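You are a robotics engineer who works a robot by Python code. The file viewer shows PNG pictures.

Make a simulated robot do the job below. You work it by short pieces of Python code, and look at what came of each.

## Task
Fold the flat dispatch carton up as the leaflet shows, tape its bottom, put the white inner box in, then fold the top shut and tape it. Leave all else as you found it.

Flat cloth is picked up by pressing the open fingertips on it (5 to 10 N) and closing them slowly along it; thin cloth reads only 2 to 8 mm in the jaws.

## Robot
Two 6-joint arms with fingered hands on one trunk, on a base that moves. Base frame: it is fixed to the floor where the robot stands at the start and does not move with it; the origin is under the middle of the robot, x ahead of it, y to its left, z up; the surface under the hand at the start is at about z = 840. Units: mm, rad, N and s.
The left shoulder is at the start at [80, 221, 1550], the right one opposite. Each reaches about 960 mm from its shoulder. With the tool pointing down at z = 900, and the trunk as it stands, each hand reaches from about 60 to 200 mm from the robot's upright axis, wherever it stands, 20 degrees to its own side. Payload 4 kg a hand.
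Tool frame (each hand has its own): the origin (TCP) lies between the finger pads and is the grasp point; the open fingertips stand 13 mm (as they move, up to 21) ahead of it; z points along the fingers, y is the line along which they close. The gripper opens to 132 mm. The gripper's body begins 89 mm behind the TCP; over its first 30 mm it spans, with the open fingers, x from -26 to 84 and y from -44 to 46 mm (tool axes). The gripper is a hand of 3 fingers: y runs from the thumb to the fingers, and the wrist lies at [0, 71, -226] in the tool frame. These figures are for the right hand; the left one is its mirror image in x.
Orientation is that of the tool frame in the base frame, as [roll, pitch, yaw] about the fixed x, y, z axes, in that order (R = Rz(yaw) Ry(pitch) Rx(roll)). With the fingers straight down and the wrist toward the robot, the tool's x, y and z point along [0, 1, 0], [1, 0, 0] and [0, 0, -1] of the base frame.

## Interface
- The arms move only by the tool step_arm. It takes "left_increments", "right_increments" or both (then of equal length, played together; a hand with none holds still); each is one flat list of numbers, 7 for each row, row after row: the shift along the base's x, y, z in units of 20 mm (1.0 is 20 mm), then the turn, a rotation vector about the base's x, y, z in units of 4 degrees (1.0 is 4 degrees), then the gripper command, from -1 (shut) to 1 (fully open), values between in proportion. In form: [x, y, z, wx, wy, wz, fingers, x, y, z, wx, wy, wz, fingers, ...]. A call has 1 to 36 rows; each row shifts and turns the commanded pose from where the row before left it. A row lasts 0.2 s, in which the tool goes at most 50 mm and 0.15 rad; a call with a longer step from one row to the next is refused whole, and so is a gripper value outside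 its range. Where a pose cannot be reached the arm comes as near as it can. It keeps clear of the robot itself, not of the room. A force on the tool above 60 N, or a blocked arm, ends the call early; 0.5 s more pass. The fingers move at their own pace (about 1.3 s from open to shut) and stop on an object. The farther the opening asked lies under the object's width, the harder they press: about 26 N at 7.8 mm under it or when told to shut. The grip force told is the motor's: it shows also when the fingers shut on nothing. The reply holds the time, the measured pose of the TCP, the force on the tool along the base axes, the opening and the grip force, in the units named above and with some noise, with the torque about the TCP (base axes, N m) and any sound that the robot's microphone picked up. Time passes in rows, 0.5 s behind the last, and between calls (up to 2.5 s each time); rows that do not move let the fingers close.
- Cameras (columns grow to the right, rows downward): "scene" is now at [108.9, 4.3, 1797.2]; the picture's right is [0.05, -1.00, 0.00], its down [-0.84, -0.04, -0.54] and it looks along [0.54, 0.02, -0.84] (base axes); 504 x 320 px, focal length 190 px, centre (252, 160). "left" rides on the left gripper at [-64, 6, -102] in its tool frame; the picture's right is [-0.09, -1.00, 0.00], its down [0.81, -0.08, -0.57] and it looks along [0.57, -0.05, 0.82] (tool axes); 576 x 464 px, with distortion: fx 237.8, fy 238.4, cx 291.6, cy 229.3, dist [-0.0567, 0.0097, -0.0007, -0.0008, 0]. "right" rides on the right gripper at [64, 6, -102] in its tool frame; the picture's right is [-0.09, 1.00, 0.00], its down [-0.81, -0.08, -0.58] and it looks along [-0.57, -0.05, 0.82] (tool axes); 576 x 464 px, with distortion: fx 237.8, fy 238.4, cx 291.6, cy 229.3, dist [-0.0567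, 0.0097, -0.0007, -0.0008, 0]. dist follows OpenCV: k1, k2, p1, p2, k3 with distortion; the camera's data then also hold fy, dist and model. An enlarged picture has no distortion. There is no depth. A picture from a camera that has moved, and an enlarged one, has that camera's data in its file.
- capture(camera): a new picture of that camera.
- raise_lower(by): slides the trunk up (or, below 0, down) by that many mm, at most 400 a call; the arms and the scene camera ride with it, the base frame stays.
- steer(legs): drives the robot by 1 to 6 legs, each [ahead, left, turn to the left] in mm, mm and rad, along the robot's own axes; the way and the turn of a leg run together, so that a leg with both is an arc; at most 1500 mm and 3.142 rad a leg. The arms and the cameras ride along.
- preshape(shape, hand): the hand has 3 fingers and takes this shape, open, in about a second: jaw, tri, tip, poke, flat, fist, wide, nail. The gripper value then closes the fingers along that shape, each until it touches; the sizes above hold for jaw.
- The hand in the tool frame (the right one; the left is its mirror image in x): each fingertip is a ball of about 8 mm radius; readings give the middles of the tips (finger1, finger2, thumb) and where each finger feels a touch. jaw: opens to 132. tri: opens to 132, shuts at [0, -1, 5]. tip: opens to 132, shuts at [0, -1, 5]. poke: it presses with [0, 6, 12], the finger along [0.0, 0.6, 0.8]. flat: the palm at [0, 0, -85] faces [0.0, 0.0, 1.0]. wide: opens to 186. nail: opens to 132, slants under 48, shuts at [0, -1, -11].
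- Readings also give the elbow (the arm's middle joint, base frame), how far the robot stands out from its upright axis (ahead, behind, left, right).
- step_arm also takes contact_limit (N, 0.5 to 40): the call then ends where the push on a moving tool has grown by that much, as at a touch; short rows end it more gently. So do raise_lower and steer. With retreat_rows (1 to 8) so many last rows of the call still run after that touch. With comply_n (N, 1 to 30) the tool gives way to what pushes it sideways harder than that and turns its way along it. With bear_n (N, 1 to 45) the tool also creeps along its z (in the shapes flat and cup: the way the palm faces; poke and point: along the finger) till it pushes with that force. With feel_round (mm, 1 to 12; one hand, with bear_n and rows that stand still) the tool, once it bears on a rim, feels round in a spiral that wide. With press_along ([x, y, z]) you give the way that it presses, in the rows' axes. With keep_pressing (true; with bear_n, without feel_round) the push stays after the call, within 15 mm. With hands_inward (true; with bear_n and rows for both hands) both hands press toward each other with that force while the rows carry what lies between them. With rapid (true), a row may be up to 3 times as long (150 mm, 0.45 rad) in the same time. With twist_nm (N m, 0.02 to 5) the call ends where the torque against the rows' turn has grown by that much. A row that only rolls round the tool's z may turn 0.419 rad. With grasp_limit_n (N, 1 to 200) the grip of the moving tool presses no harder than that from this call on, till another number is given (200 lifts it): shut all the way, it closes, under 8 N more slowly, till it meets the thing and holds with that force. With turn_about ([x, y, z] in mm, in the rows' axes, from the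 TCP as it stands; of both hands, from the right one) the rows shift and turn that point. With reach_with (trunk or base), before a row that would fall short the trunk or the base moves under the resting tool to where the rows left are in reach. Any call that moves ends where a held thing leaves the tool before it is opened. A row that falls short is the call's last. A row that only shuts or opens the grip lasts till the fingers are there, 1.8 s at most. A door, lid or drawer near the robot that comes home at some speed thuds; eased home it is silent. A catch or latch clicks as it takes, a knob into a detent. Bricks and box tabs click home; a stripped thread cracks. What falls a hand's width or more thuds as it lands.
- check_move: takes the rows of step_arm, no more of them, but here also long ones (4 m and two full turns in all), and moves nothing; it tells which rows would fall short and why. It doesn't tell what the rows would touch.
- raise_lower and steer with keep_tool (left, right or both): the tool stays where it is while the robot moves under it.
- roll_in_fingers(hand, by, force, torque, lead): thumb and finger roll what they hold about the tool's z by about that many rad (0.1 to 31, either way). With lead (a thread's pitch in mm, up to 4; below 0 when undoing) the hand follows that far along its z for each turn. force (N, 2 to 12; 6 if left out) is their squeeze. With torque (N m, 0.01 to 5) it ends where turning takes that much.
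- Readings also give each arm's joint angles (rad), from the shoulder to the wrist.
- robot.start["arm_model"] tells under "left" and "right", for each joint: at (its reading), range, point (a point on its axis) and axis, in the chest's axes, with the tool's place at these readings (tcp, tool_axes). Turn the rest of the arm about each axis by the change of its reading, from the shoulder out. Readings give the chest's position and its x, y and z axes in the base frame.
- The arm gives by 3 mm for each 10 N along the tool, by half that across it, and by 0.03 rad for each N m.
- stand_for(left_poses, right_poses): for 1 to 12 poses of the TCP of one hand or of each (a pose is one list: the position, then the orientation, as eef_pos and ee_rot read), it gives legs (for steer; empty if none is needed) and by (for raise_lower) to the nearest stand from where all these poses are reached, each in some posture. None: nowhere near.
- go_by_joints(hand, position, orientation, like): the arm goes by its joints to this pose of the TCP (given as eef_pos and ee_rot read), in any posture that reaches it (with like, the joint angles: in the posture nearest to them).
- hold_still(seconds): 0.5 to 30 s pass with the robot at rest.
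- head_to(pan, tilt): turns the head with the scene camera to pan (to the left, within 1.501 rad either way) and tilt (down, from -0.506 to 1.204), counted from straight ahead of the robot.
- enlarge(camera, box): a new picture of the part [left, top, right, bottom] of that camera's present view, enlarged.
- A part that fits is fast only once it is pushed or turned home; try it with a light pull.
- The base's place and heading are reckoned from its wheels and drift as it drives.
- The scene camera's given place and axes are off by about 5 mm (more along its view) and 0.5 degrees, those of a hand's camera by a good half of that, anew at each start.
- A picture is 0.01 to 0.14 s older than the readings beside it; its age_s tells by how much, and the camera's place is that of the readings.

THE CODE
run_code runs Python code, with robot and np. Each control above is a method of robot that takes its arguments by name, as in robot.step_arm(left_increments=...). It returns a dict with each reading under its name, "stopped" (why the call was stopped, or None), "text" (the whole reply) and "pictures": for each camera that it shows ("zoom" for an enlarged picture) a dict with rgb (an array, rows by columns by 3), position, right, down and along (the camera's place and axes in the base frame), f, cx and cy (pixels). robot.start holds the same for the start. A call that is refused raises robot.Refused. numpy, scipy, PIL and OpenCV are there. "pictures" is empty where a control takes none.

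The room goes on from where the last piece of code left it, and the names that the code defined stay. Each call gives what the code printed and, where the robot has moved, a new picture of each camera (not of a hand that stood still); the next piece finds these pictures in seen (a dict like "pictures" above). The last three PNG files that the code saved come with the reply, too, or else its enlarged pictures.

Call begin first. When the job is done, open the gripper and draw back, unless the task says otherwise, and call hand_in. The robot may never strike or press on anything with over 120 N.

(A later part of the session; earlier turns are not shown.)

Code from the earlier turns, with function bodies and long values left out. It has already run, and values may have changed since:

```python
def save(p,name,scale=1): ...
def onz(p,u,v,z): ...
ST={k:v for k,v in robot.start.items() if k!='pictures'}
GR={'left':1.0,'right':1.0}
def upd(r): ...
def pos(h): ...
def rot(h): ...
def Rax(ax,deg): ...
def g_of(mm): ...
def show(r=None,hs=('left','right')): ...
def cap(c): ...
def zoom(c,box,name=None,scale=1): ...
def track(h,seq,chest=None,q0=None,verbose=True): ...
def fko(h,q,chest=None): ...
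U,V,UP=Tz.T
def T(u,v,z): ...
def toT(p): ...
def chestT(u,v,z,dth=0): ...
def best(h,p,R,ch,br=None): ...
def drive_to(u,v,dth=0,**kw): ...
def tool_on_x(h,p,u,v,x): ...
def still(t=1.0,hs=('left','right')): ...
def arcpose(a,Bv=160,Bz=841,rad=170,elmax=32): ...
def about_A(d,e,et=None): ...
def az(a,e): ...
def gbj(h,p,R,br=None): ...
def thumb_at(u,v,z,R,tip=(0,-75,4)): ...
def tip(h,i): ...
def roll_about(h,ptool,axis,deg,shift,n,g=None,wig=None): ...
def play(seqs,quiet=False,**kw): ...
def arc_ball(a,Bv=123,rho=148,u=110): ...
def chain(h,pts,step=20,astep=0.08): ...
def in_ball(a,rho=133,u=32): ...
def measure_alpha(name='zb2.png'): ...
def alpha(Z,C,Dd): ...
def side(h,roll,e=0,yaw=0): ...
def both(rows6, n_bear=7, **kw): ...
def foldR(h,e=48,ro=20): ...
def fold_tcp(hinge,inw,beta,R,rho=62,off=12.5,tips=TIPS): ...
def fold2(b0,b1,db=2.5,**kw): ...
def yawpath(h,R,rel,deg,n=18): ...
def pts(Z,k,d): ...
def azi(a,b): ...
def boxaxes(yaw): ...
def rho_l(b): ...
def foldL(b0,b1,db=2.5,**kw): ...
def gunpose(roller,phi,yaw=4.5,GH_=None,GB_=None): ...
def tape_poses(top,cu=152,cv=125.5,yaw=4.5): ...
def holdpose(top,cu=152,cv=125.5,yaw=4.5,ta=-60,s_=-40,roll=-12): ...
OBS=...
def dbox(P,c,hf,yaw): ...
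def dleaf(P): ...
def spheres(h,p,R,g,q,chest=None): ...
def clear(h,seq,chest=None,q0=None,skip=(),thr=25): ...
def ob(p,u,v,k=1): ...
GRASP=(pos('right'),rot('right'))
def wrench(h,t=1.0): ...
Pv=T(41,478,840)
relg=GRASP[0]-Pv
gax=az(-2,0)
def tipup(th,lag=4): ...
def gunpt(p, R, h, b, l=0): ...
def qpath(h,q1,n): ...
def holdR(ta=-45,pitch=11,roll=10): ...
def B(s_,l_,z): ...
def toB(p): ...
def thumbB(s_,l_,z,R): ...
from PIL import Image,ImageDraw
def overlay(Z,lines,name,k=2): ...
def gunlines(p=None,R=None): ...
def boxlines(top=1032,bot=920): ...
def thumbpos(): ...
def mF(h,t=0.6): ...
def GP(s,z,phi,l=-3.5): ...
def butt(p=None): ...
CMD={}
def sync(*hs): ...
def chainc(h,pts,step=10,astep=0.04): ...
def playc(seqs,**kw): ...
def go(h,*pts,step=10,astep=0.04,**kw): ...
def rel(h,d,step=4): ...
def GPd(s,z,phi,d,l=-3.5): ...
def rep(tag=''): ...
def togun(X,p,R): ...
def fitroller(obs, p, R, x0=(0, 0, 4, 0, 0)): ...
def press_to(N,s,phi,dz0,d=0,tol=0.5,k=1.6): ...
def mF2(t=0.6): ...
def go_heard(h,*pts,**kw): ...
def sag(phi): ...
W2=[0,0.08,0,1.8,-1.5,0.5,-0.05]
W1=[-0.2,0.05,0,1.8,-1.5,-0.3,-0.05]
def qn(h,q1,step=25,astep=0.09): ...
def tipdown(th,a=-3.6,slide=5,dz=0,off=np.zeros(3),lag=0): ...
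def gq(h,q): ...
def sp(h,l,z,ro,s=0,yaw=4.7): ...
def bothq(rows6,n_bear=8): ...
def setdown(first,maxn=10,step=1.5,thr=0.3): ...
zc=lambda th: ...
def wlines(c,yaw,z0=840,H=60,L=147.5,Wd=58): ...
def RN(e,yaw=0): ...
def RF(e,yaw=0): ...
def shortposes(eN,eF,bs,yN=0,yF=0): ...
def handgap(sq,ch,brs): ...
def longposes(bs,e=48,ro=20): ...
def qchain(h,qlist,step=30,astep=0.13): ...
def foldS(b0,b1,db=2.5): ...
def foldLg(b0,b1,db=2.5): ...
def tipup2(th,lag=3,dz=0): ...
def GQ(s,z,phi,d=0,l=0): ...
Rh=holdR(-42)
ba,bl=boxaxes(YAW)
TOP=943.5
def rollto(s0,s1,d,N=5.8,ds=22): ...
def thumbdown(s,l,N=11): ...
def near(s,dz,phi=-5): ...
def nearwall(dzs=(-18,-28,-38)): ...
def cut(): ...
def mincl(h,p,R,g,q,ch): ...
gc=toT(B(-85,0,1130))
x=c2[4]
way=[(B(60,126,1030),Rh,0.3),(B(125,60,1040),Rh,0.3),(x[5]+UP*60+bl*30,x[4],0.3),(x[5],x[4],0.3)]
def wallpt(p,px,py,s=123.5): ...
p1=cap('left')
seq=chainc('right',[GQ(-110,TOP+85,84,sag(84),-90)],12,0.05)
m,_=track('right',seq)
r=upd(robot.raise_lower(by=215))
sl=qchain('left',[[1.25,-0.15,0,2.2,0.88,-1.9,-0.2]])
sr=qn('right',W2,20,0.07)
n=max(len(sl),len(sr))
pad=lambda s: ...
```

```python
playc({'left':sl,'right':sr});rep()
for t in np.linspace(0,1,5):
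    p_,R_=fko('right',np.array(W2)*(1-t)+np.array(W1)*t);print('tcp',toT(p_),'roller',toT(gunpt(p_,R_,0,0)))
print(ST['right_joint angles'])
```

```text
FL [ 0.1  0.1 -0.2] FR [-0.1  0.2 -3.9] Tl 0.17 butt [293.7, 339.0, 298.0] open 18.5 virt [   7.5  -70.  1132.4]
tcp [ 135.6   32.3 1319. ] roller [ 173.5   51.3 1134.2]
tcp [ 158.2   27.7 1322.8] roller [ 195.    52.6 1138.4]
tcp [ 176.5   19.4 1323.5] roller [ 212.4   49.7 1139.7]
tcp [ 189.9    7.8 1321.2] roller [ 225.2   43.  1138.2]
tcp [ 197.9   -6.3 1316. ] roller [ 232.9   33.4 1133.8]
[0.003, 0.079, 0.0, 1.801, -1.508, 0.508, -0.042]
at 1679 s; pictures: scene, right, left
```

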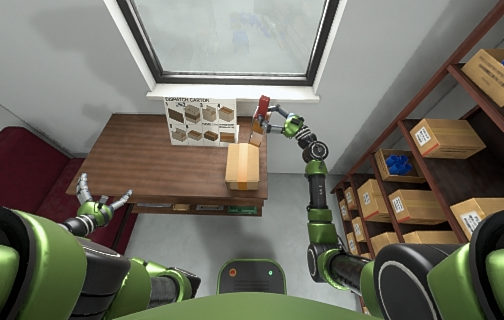

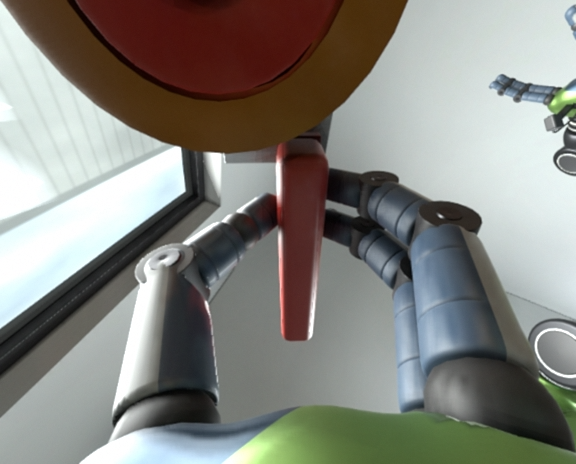

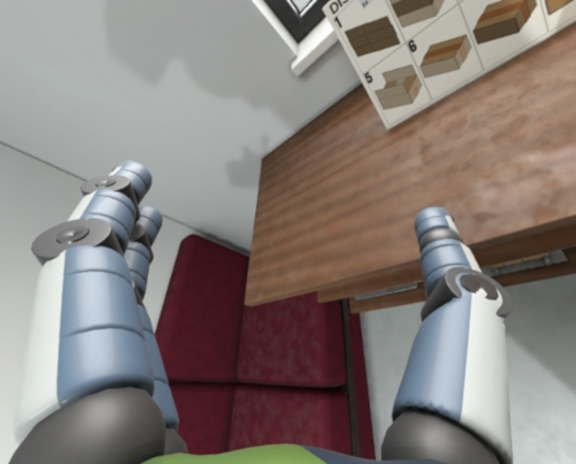

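```python
gq('right',W1);rep()
ch=chestT(-450,400,1576,0)
m1,q1=best('right',T(60,580,1320),Rax(gax,88)@GRASP[1],ch,-1);print(m1,np.round(q1,2))
sr=qn('right',q1,18,0.06)
track('right',sr);clear('right',sr)
for p_,R_,g_ in sr[::4]+[sr[-1]]: print('tcp',toT(p_),'roller',toT(gunpt(p_,R_,0,0)))
print(handgap({'left':[(pos('left'),rot('left'),1.0)]*len(sr[::2]),'right':sr[::2]},None,(-1,-1)))
```

```text
right p [ 799.5 -342.1 1315.8] z [0.74, 0.63, 0.25] y [-0.63, 0.77, -0.08] F [1.4, 0.0, -2.9] T [0.0, 0.1, 0.0] open 18.2 gf 25.9 q [-0.2, 0.04, 0.0, 1.81, -1.49, -0.29, -0.05]
right_touch: [[12.5, 12.0, 4.4], [-10.9, 9.8, 4.6], [-0.1, -11.0, 4.3]]
 FL [-0.   0.4 -0. ] FR [-0.1 -0.2 -3.8] Tl 0.15 butt [295.6, 336.0, 298.2] open 18.2 virt [  66.8  -86.2 1133.4]
0.6005916863383889 [-0.5  0.1  0.   2.   0.7 -0.6 -2.2]
right min margin 0.60 at 27/28 [-0.47, 0.08, 0.0, 1.97, 0.67, -0.61, -2.17] jump 0.08 end [-0.47, 0.08, 0.0, 1.97, 0.67, -0.61, -2.17]
right clearance ok
tcp [ 197.8   -2.3 1314.6] roller [ 229.    38.2 1131.9]
tcp [ 196.    19.7 1306.9] roller [ 210.9   62.3 1122.7]
tcp [ 188.3   51.  1296.5] roller [ 183.6   92.7 1111.5]
tcp [ 171.8   90.7 1287.2] roller [ 147.8  127.2 1102.6]
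tcp [ 144.7  135.9 1282.8] roller [ 105.8  162.5 1099. ]
tcp [ 106.4  182.  1285.9] roller [  61.1  196.  1102.2]
tcp [  58.4  223.8 1298.1] roller [  18.   226.6 1112.8]
tcp [  17.9  249.5 1313. ] roller [ -11.3  248.5 1125.6]
(270, 'elbow', 'elbow')
at 1682 s; pictures: scene, right
```

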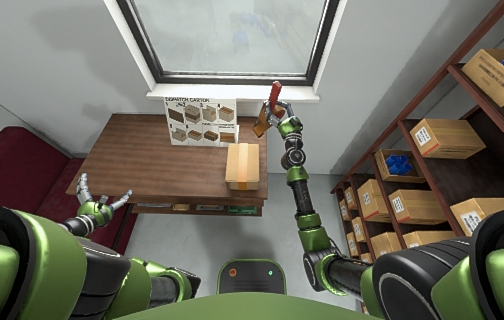

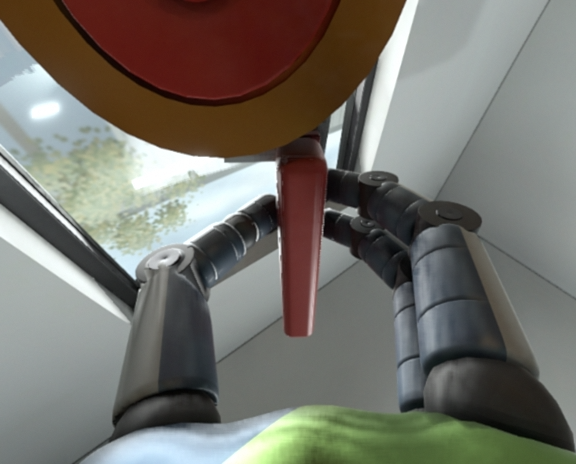

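```python
playc({'right':sr});rep()
drive_to(-450,400,0);sync();rep()
print(toT(pos('right')),toT(gunpt(pos('right'),rot('right'),0,0)),toT(pos('left')))
```

```text
FL [ 0.1 -0.2 -0.2] FR [ 0.1 -0.1 -3.9] Tl 0.10 butt [297.9, 341.0, 298.4] open 18.4 virt [-179.6  126.5 1126.7]
left p [ 451.9  569.1 1199.3] z [0.9, 0.34, -0.28] y [-0.03, 0.68, 0.73] F [0.4, -0.2, -0.6] T [0.01, 0.01, -0.02] open 131.0 gf 0.1 q [1.25, -0.15, 0.0, 2.19, 0.88, -1.89, -0.21]
right p [ 600.5  242.9 1315.3] z [-0.05, 1.0, -0.03] y [-1.0, -0.05, 0.0] F [0.8, 0.0, -4.3] T [-0.02, 0.06, -0.03] open 18.6 gf 26.0 q [-0.48, 0.08, 0.0, 1.97, 0.66, -0.61, -2.16]
right_touch: [[12.1, 12.1, 4.1], [-11.0, 9.9, 4.9], [-0.1, -10.7, 3.5]]
[114.7, 16.5, 0.093]
 FL [ 0.1 -0.1 -0.2] FR [ 0.3 -0.2 -4.2] Tl 0.06 butt [297.3, 342.0, 297.8] open 18.6 virt [-149.9  472.7 1127. ]
[  51.5  595.9 1314.4] [  22.3  594.7 1127. ] [ -69.7  931.7 1198.7]
at 1693 s; pictures: scene, right, left
```

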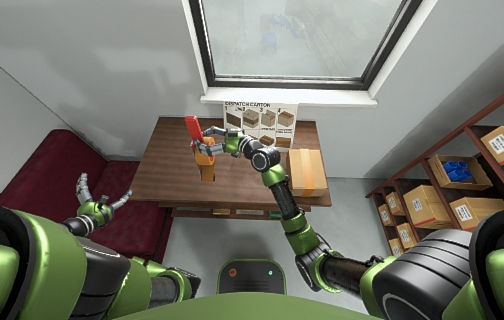

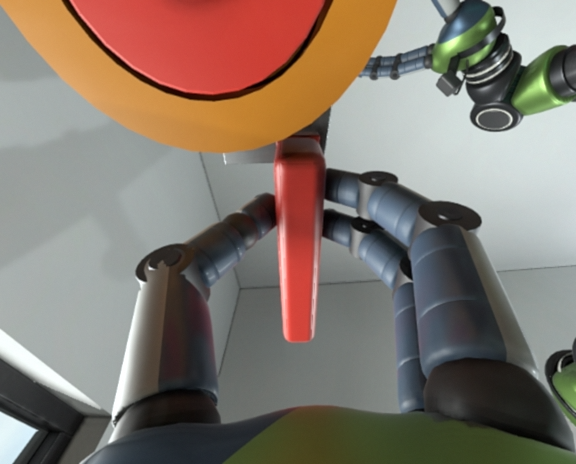

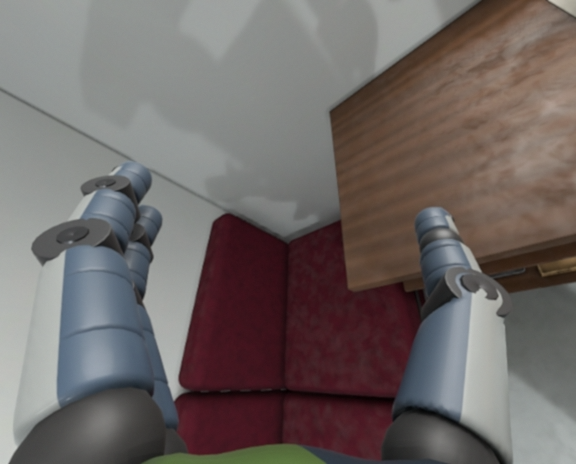

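```python
r=upd(robot.raise_lower(by=-169));sync();print(r['stopped'],toT(np.array(ST['chest position'])))
Z=zoom('scene',(110,60,360,220))
tb=[T(0,0,840),T(0,1105,840),T(620,1105,840),T(620,0,840),T(0,0,840)]
overlay(Z,boxlines(943.5,840)+[(tb,(0,255,0)),([T(340,207,840),T(340,592,840)],(0,0,255)),([T(41,478,840),T(80,677,840),T(80,785,840)],(255,255,0))],'ov.png',2)
aa=(297.3-303)/2.45
seq=chainc('right',[tipdown(80,aa,5,90),tipdown(70,aa,5,50),tipdown(62,aa,5,22),tipdown(52,aa,5,2),tipdown(30,aa,5,0),tipdown(0,aa,5,0)],12,0.05)
track('right',seq);clear('right',seq,thr=25)
# earlier stored pictures of the start, for reference
print([k for k in robot.start['pictures']])
```

```text
None [-451.1  413.7 1401.9]
right min margin 0.52 at 9/42 [-0.18, 0.07, 0.0, 2.05, 0.88, -0.9, -2.43] jump 0.12 end [-0.9, 0.74, 0.0, 0.8, -0.59, -1.13, -2.09]
right clearance {('table', 'tip'): (18, 41)}
['scene', 'right', 'left']
at 1696 s; pictures: scene, right, left, ov.png
```

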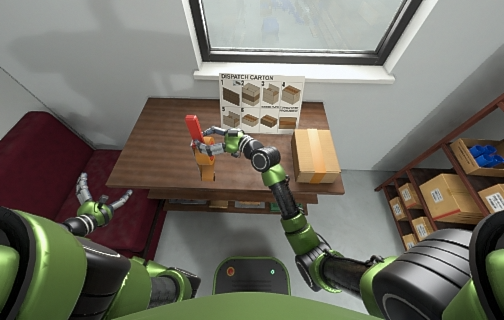

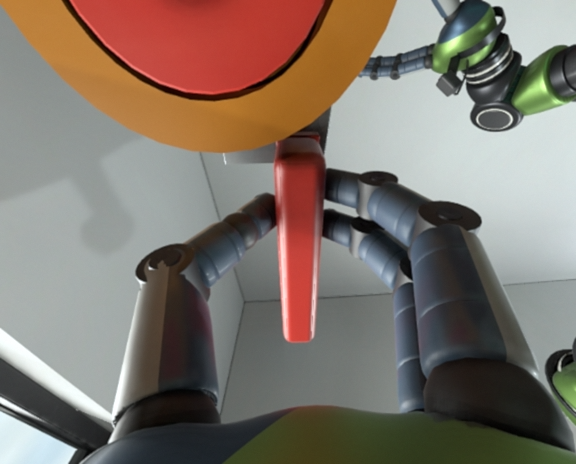

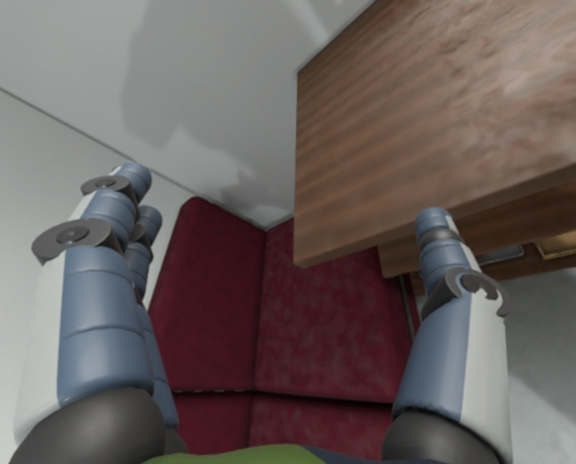

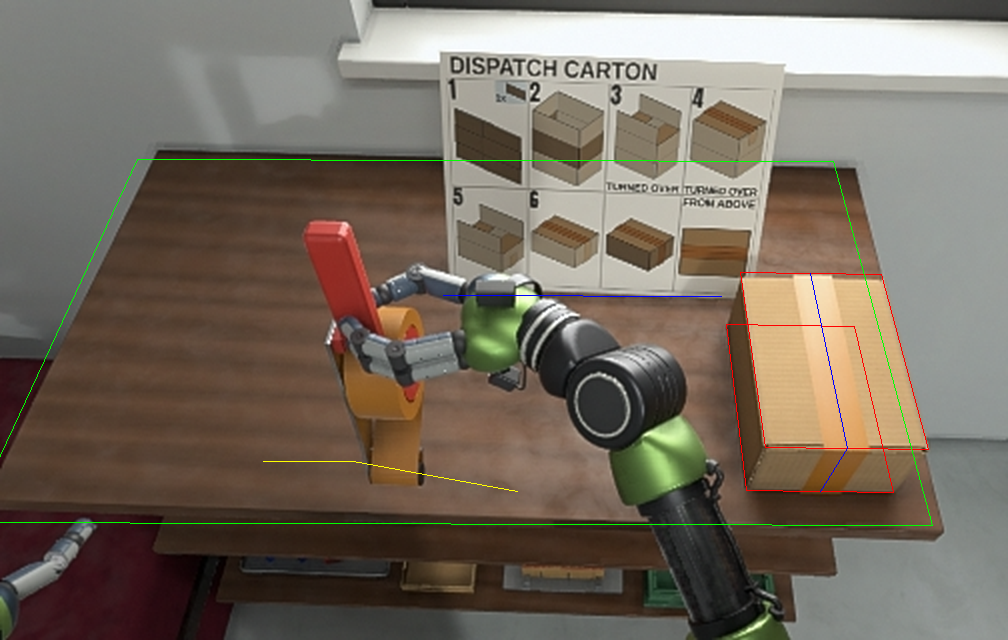

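```python
S0=robot.start['pictures']['scene'];save(S0,'s0.png',2)
pn=cap('scene');save(pn,'s1.png',2)
for px,py in ((158,150),(853,168),(943,529),(0,499)): print(toT(onz(Z,px/2,py/2,840)))
```

```text
[ 643.1 1079.1  840. ]
[604.7 -27.7 840. ]
[ -4.4 -10.4 840. ]
[  29.8 1081.3  840. ]
at 1696 s; pictures: s0.png, s1.png
```

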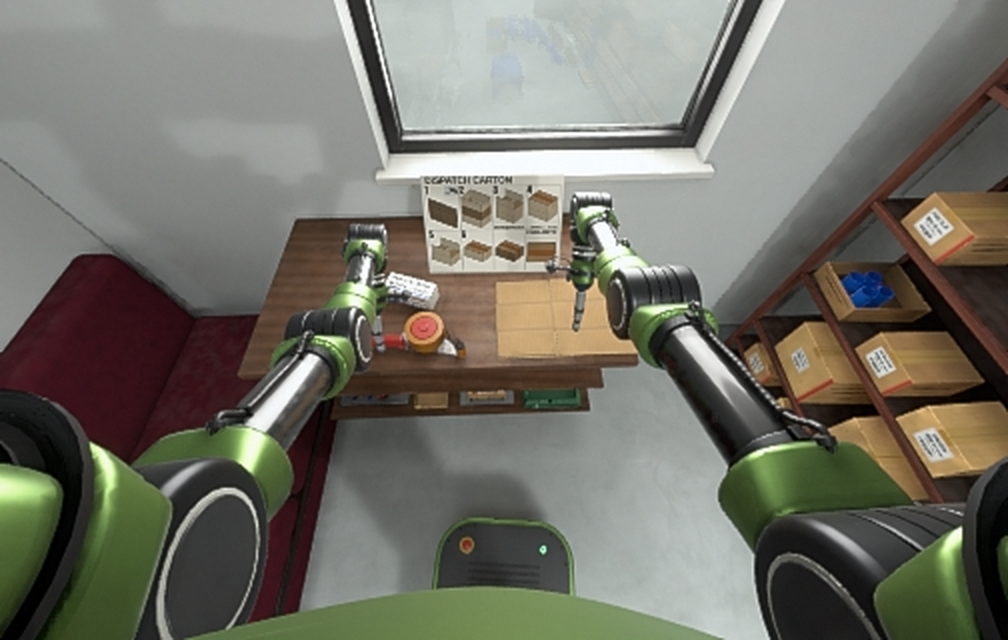

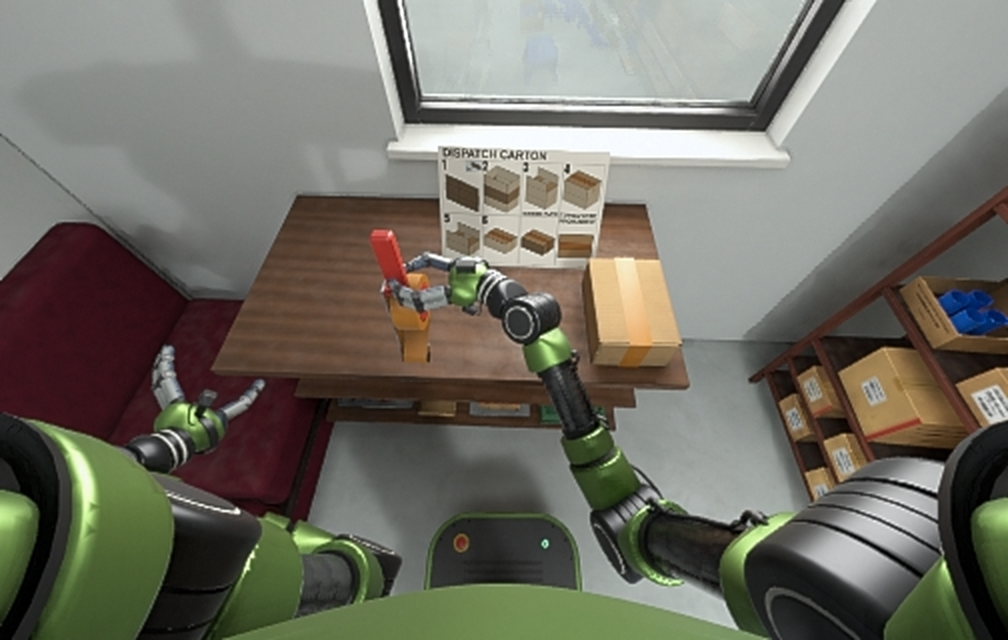

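```python
A0=np.array([onz(S0,a/2,b/2,840) for a,b in ((238,373),(638,359),(296,219))])
A1=np.array([onz(pn,a/2,b/2,840) for a,b in ((213,369),(689,384),(298,196))])
print([toT(a) for a in A0]);print([toT(a) for a in A1])
c0,c1=A0.mean(0),A1.mean(0);a0,a1=(A0-c0)[:,:2],(A1-c1)[:,:2]
ang=np.arctan2((a0[:,0]*a1[:,1]-a0[:,1]*a1[:,0]).sum(),(a0*a1).sum());Rd=Rax(UP,np.degrees(ang))
W=lambda p:c1+Rd@(np.array(p)-c0)
print(np.degrees(ang),[np.round(W(a)-b,1) for a,b in zip(A0,A1)])
for nm,px,py,z in (('roll hub',424,327,897),('roller',461,352,868),('handle',388,341,885)): print(nm,toT(onz(S0,px/2,py/2,z)))
print('shift at grasp',toT(W(GRASP[0]))-toT(GRASP[0]),'at pivot',toT(W(Pv))-toT(Pv))
```

```text
[array([  11.4, 1112.5,  840. ]), array([  9.2,   1.7, 840. ]), array([ 620.4, 1108.5,  840. ])]
[array([  31. , 1093.5,  840. ]), array([ -3.2,  -9.6, 840. ]), array([ 638.3, 1074.5,  840. ])]
-1.6565373707370492 [array([-0.7,  3.2,  0. ]), array([-0.2, -4. , -0. ]), array([0.8, 0.8, 0. ])]
roll hub [104.3 598.9 897. ]
roller [ 36.8 497.3 868. ]
handle [ 70.2 697.7 885. ]
shift at grasp [  6.6 -17.5   0. ] at pivot [  0.9 -16.3   0. ]
at 1696 s; pictures: none, as the robot has not moved
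```

```python
def td(th,dz=0,slide=4):
    p_,R_,g_=tipdown(th,aa,slide,dz);return (W(p_),Rd@R_,g_)
go('right',td(80,90),td(70,50),td(62,22),step=12,astep=0.05);rep('22')
F0=mF2(0.8)[1][2]
for th,dz in ((56,12),(54,6),(52,2),(51,0),(50,-2)):
    go('right',td(th,dz),step=3,astep=0.03);FL,FR=mF2(0.7);print(th,dz,FR,butt())
    if FR[2]-F0>1.0:break
zoom('scene',(150,110,290,210),'z1.png')
```

```text
22 FL [-0.1  0.3 -0.1] FR [-0.2 -0.3 -4.3] Tl 0.06 butt [297.1, 351.0, 299.7] open 18.6 virt [-116.1  322.2  886.5]
56 12 [ 0.3 -0.2 -3.9] (np.float64(298.6), 355, np.float64(299.5))
54 6 [ 0.2  0.5 -1.6] (np.float64(297.5), 353, np.float64(299.1))
at 1708 s; pictures: scene, right, z1.png
```

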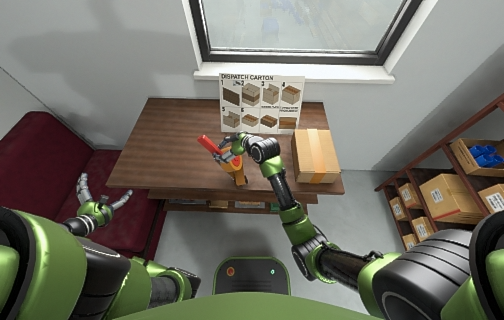

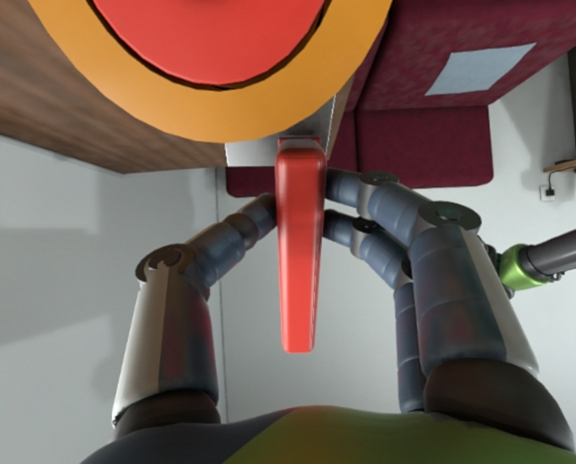

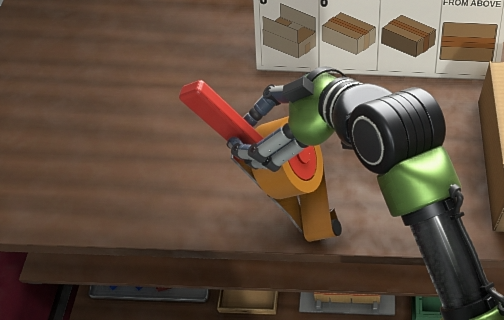

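```python
def td(th,dz=0,slide=10):
    p_,R_,g_=tipdown(th,aa,slide,dz,off=-V*3.5);return (W(p_),Rd@R_,g_)
dz=2.0
for th in (48,42,36,30,24,18,13,8):
    go('right',td(th,dz),step=5,astep=0.03);FL,FR=mF2(0.6);print(th,dz,FR,butt())
    if FR[2]-F0>4.5: dz+=1.5
zoom('scene',(150,110,290,210),'z1.png')
```

```text
48 2.0 [ 0.6  1.  -1.1] (np.float64(296.9), 348, np.float64(298.3))
42 2.0 [ 0.1  1.  -1.2] (np.float64(297.5), 346, np.float64(298.3))
36 2.0 [-0.2  0.5 -1.1] (np.float64(296.3), 343, np.float64(298.3))
30 2.0 [-0.3 -0.7 -2.2] (np.float64(297.4), 343, np.float64(306.9))
24 2.0 [-0.5 -0.2 -2.3] (np.float64(298.0), 342, np.float64(300.2))
18 2.0 [-0.3 -0.2 -2.1] (np.float64(305.3), 354, np.float64(298.0))
13 2.0 [-0.6  0.1 -2.2] (np.float64(302.4), 382, np.float64(297.3))
8 2.0 [-0.2 -0.3 -2.4] (np.float64(301.5), 413, np.float64(nan))
at 1724 s; pictures: scene, right, z1.png
```

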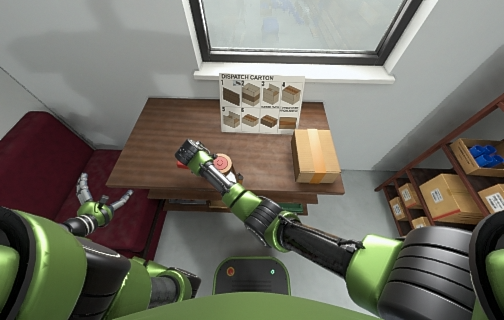

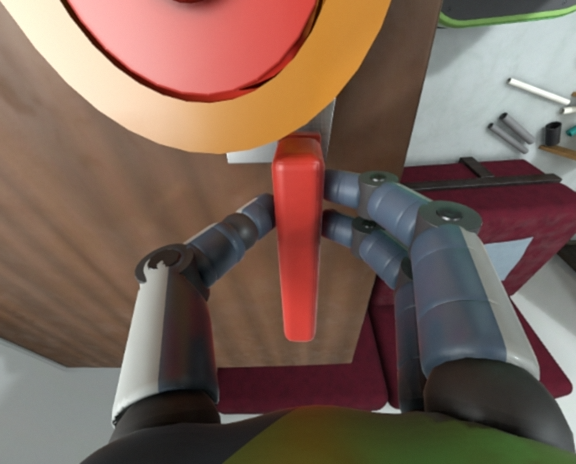

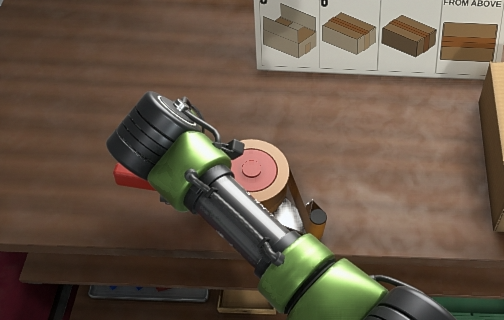

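```python
for th,dz in ((5,1.5),(3,1),(1.5,0.5),(0.5,0),(0,-1),(0,-2.5),(0,-4)):
    go('right',td(th,dz),step=3,astep=0.02);FL,FR=mF2(0.7);print(th,dz,FR,np.round(ST['right_ft_torque'],2),toT(pos('right')))
    if FR[2]-F0>3.9: break
```

```text
5 1.5 [-0.4 -0.3 -2.3] [-0.   0.1 -0. ] [ 87.8 661.3 890.3]
3 1 [-0.   0.1 -2.2] [-0.1  0.2 -0. ] [ 86.3 663.4 880.9]
1.5 0.5 [-0.8 -0.2 -1.7] [-0.1  0.  -0. ] [ 87.  662.8 875.1]
0.5 0 [ 1.  -0.9  2.6] [-0.1 -0.   0. ] [ 87.4 663.5 872.2]
at 1731 s; pictures: scene, right
```

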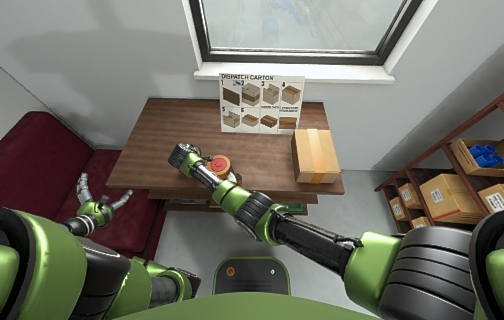

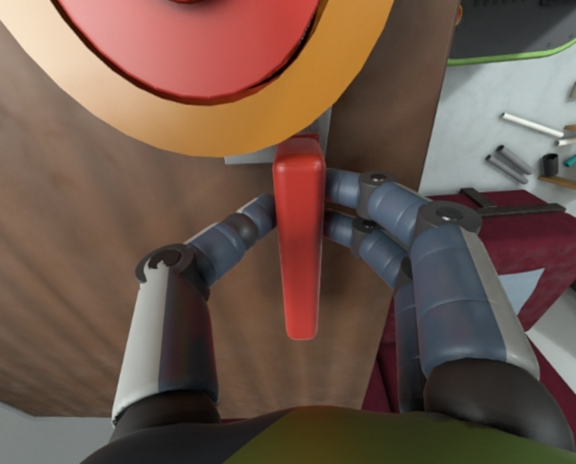

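```python
rel('right',UP*0.7)
for o in (24,32,45,60): go('right',(None,None,g_of(o)));still(2) if False else None
playc({'right':[(CMD['right'][0],CMD['right'][1],g_of(60))]*4})
print(ST['right_opening'],mF2(0.6))
seq=chainc('right',[(CMD['right'][0]+UP*70,None)],8,0.05);track('right',seq)
playc({'right':seq});print(mF2(0.6),toT(pos('right')))
```

```text
59.5 [array([-0. , -0.3, -0.1]), array([ 0.3,  0. , -0. ])]
Traceback (most recent call last):
  File "code268", line 5, in <module>
    seq=chainc('right',[(CMD['right'][0]+UP*70,None)],8,0.05);track('right',seq)
                                                              ~~~~~^^^^^^^^^^^^^
  File "code7", line 8, in track
    s=ik(h,p,R,chest)
  File "code7", line 4, in ik
    def ik(h,p,R,chest=None): return _ik(h,np.array(p,float)-OFF,R,chest)
                                     ~~~^^^^^^^^^^^^^^^^^^^^^^^^^^^^^^^^^
  File "code6", line 18, in ik
    d0=ang(A[0],P[5]-P[0],W-P[0]);R_0=rv(A[0],d0)
TypeError: 'numpy.float64' object is not callable
at 1736 s; pictures: scene, right
```

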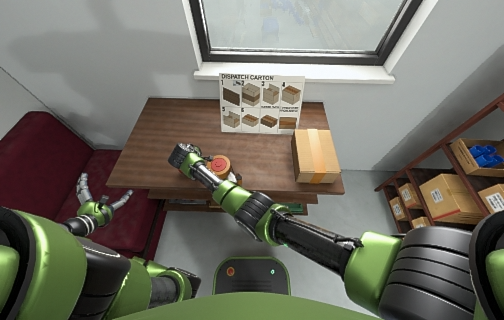

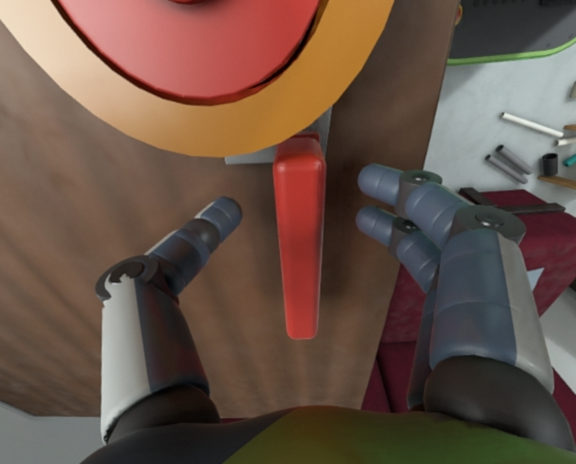

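```python
def ang(ax_,a_,b_):
    a_=a_-ax_*(a_@ax_);b_=b_-ax_*(b_@ax_);return np.arctan2(ax_@np.cross(a_,b_),a_@b_)
print(best('right',pos('right'),rot('right'),None,-1),ST['right_joint angles'])
seq=chainc('right',[(CMD['right'][0]+UP*90,None)],8,0.05);m,_=track('right',seq)
if m>0.05:
    playc({'right':seq});print(mF2(0.6),toT(pos('right')))
```

```text
(0.850267203516899, array([-0.9,  0.7,  0. ,  0.9, -0.6, -1.2, -2.1])) [-0.88, 0.682, 0.0, 0.897, -0.576, -1.157, -2.108]
right min margin 0.63 at 11/12 [-0.88, 0.7, 0.0, 1.13, -0.53, -1.38, -2.25] jump 0.03 end [-0.88, 0.7, 0.0, 1.13, -0.53, -1.38, -2.25]
[array([-0.3,  0.2, -0. ]), array([-0.1,  0.1, -0.1])] [ 89.  663.4 962. ]
at 1739 s; pictures: scene, right
```

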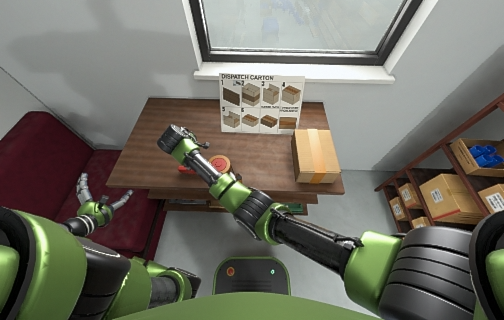

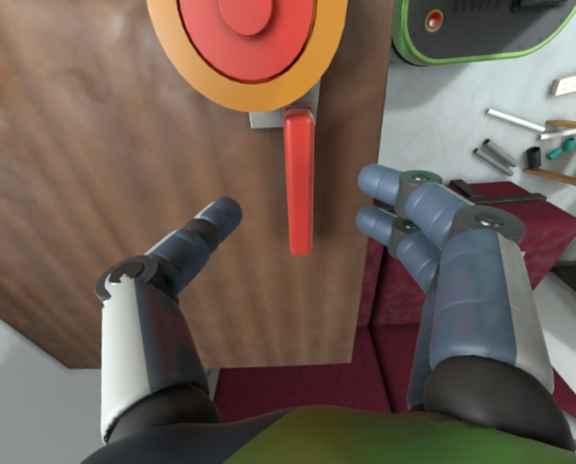

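```python
r=upd(robot.raise_lower(by=150));sync();print(r['stopped'],toT(np.array(ST['chest position'])))
GR['right']=1.0
sr=qchain('right',[[-0.6,0.45,0,1.5,-0.5,-1.4,-2.2],[0.35,-0.05,0,2.1,-0.5,-1.4,-2.0]],25,0.1)
m,_=track('right',sr);clear('right',sr,thr=60)
for p_,R_,g_ in sr[::4]+[sr[-1]]: print(toT(p_))
print(handgap({'left':[(pos('left'),rot('left'),1.0)]*len(sr[::2]),'right':sr[::2]},None,(-1,-1)))
```

```text
None [-452.2  414.5 1551.1]
right min margin 0.47 at 31/32 [0.35, -0.05, 0.0, 2.1, -0.5, -1.4, -2.0] jump 0.05 end [0.35, -0.05, 0.0, 2.1, -0.5, -1.4, -2.0]
right clearance ok
[  99.9  643.  1109.2]
[ 132.2  561.4 1101.5]
[ 152.   474.6 1096.6]
[ 167.8  380.6 1089.3]
[ 166.4  288.5 1084.5]
[ 149.2  201.4 1082.2]
[ 117.7  122.2 1082.7]
[  74.4   53.1 1085.8]
[  35.7    8.9 1089.9]
(179, 'upper', 'elbow')
at 1742 s; pictures: scene, right, left
```

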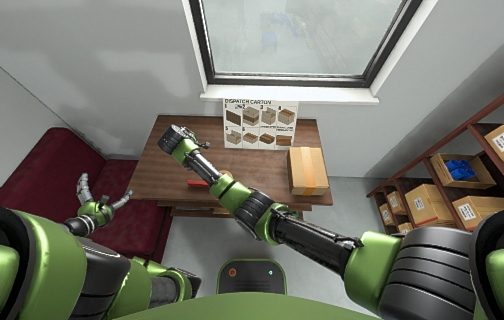

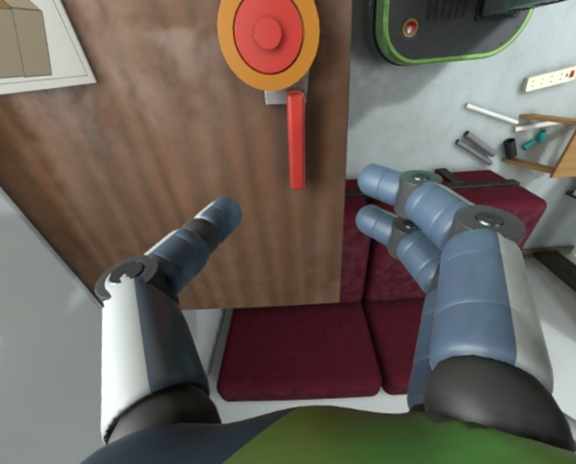

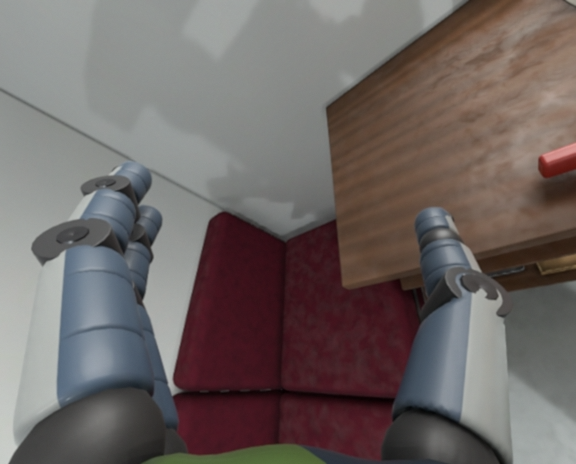

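```python
sr=qchain('right',[[-0.6,0.45,0,1.55,-0.5,-1.4,-2.2],[0.35,-0.05,0,2.2,-0.5,-1.4,-2.0],[0.75,-0.12,0,2.25,-0.5,-1.4,-2.0]],25,0.1)
m,_=track('right',sr);clear('right',sr,thr=60);print(toT(sr[-1][0]))
if m>0.05:
    r=playc({'right':sr});show(r)
print(toT(np.array(ST['right_elbow'])))
Z=zoom('scene',(130,85,350,225),'z1.png',2);Z2=zoom('scene',(275,135,345,205),'z2.png',1)
im=Image.fromarray(np.array(S0['rgb']).astype('uint8')).crop((110,80,330,200)).resize((1100,600),Image.LANCZOS);im.save('s0.png')
```

```text
right min margin 0.32 at 38/39 [0.75, -0.12, 0.0, 2.25, -0.5, -1.4, -2.0] jump 0.06 end [0.75, -0.12, 0.0, 2.25, -0.5, -1.4, -2.0]
right clearance ok
[ -84.  -121.7 1123.9]
left p [ 451.   568.9 1179.3] z [0.9, 0.34, -0.28] y [-0.03, 0.68, 0.73] F [0.4, 0.8, 0.3] T [0.01, 0.02, 0.02] open 131.0 gf 0.1 q [1.25, -0.15, 0.0, 2.19, 0.88, -1.89, -0.21]
right p [ 527.9 -483.  1123. ] z [0.41, -0.15, -0.9] y [0.18, 0.98, -0.08] F [-0.7, 0.0, -0.4] T [0.0, 0.0, -0.02] open 131.1 gf 0.1 q [0.76, -0.13, 0.0, 2.26, -0.49, -1.38, -2.0]
right joints allow a turn about the tool's z of: [0.873, -0.698]
[-383.   196.9 1175.7]
at 1751 s; pictures: scene, right, z1.png, z2.png, s0.png
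```

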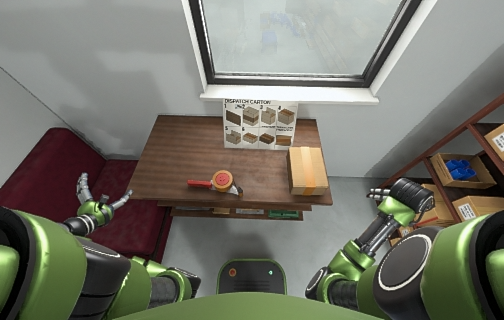

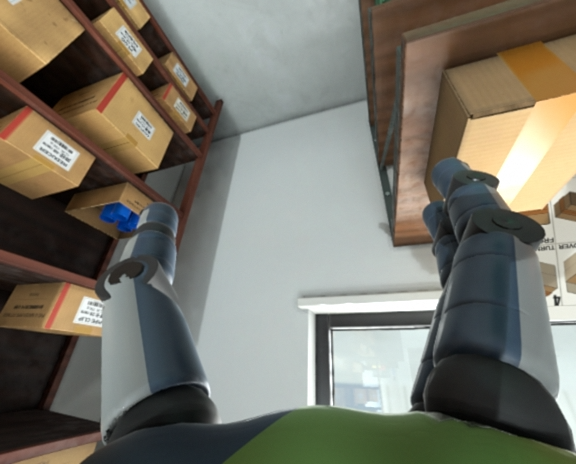

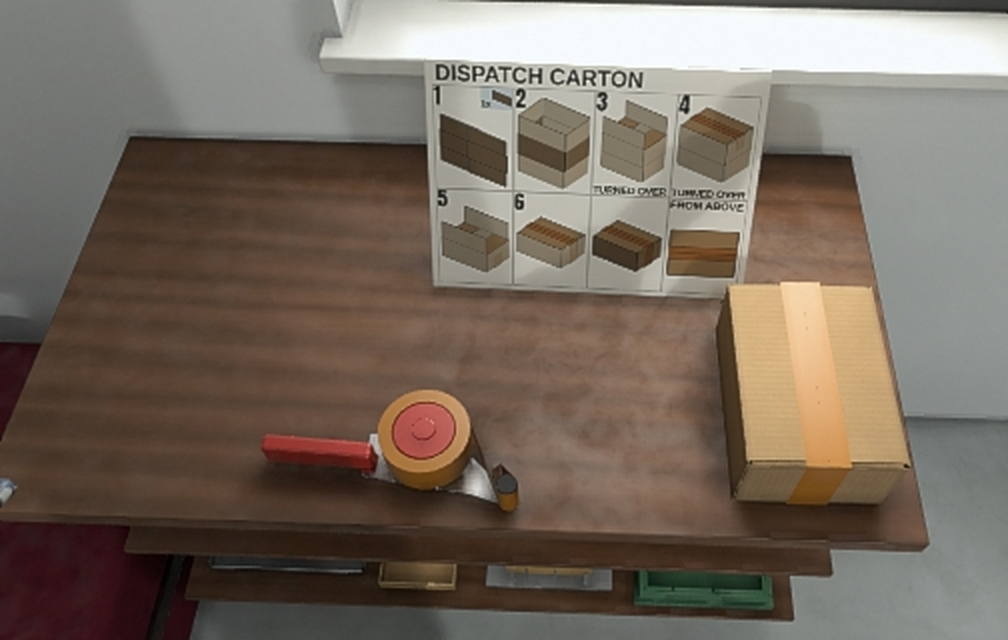

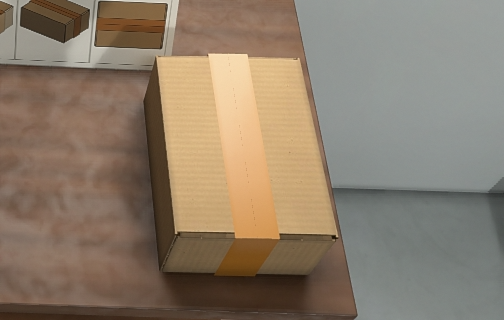

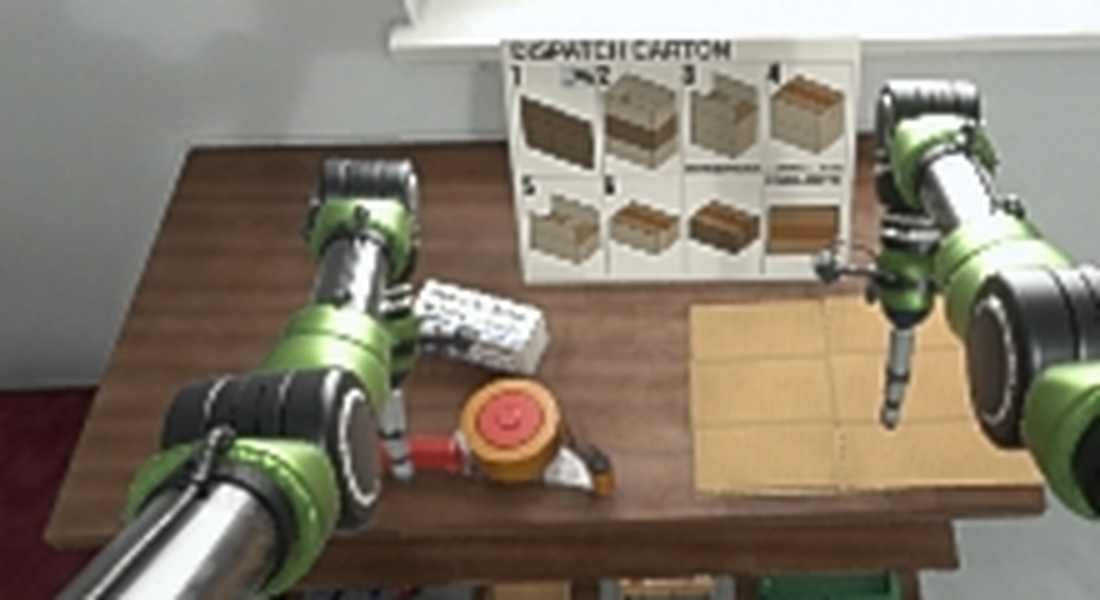

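```python
for nm,(a,b),(c,d_),z in (('hub',(110+510/5,80+419/5),(423,430),897),('roller',(110+600/5,80+462/5),(507,483),893),('leaflet foot L',(110+524/5,80+283/5),(434,286),840),('leaflet top L',(110+501/5,80+40/5),(425,61),1120),('table far L',(110+190/5,80+149/5),(129,137),840)):
    s=W(onz(S0,a,b,z));n_=onz(Z,c/2,d_/2,z);print(nm,np.round(toT(n_)-toT(s),1))
zoom('right',(420,20,576,200),'z3.png')
```

```text
hub [  1.2 -10.2   0. ]
roller [ -3.5 -10.4   0. ]
leaflet foot L [6.5 1.4 0. ]
leaflet top L [8.9 3.8 0. ]
table far L [6.4 6.2 0. ]
at 1751 s; pictures: z3.png
```

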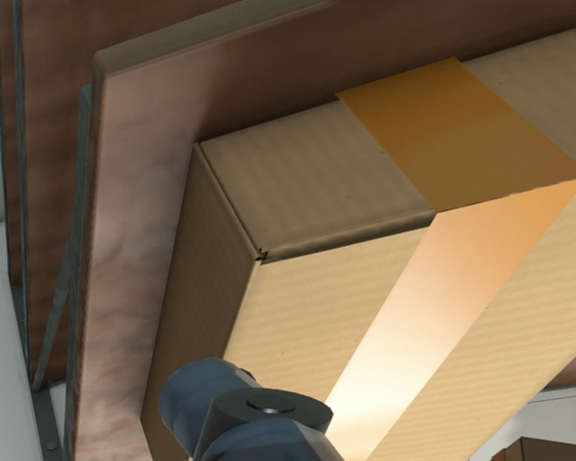

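Request:
hand_in()

```text
Handed in.
```

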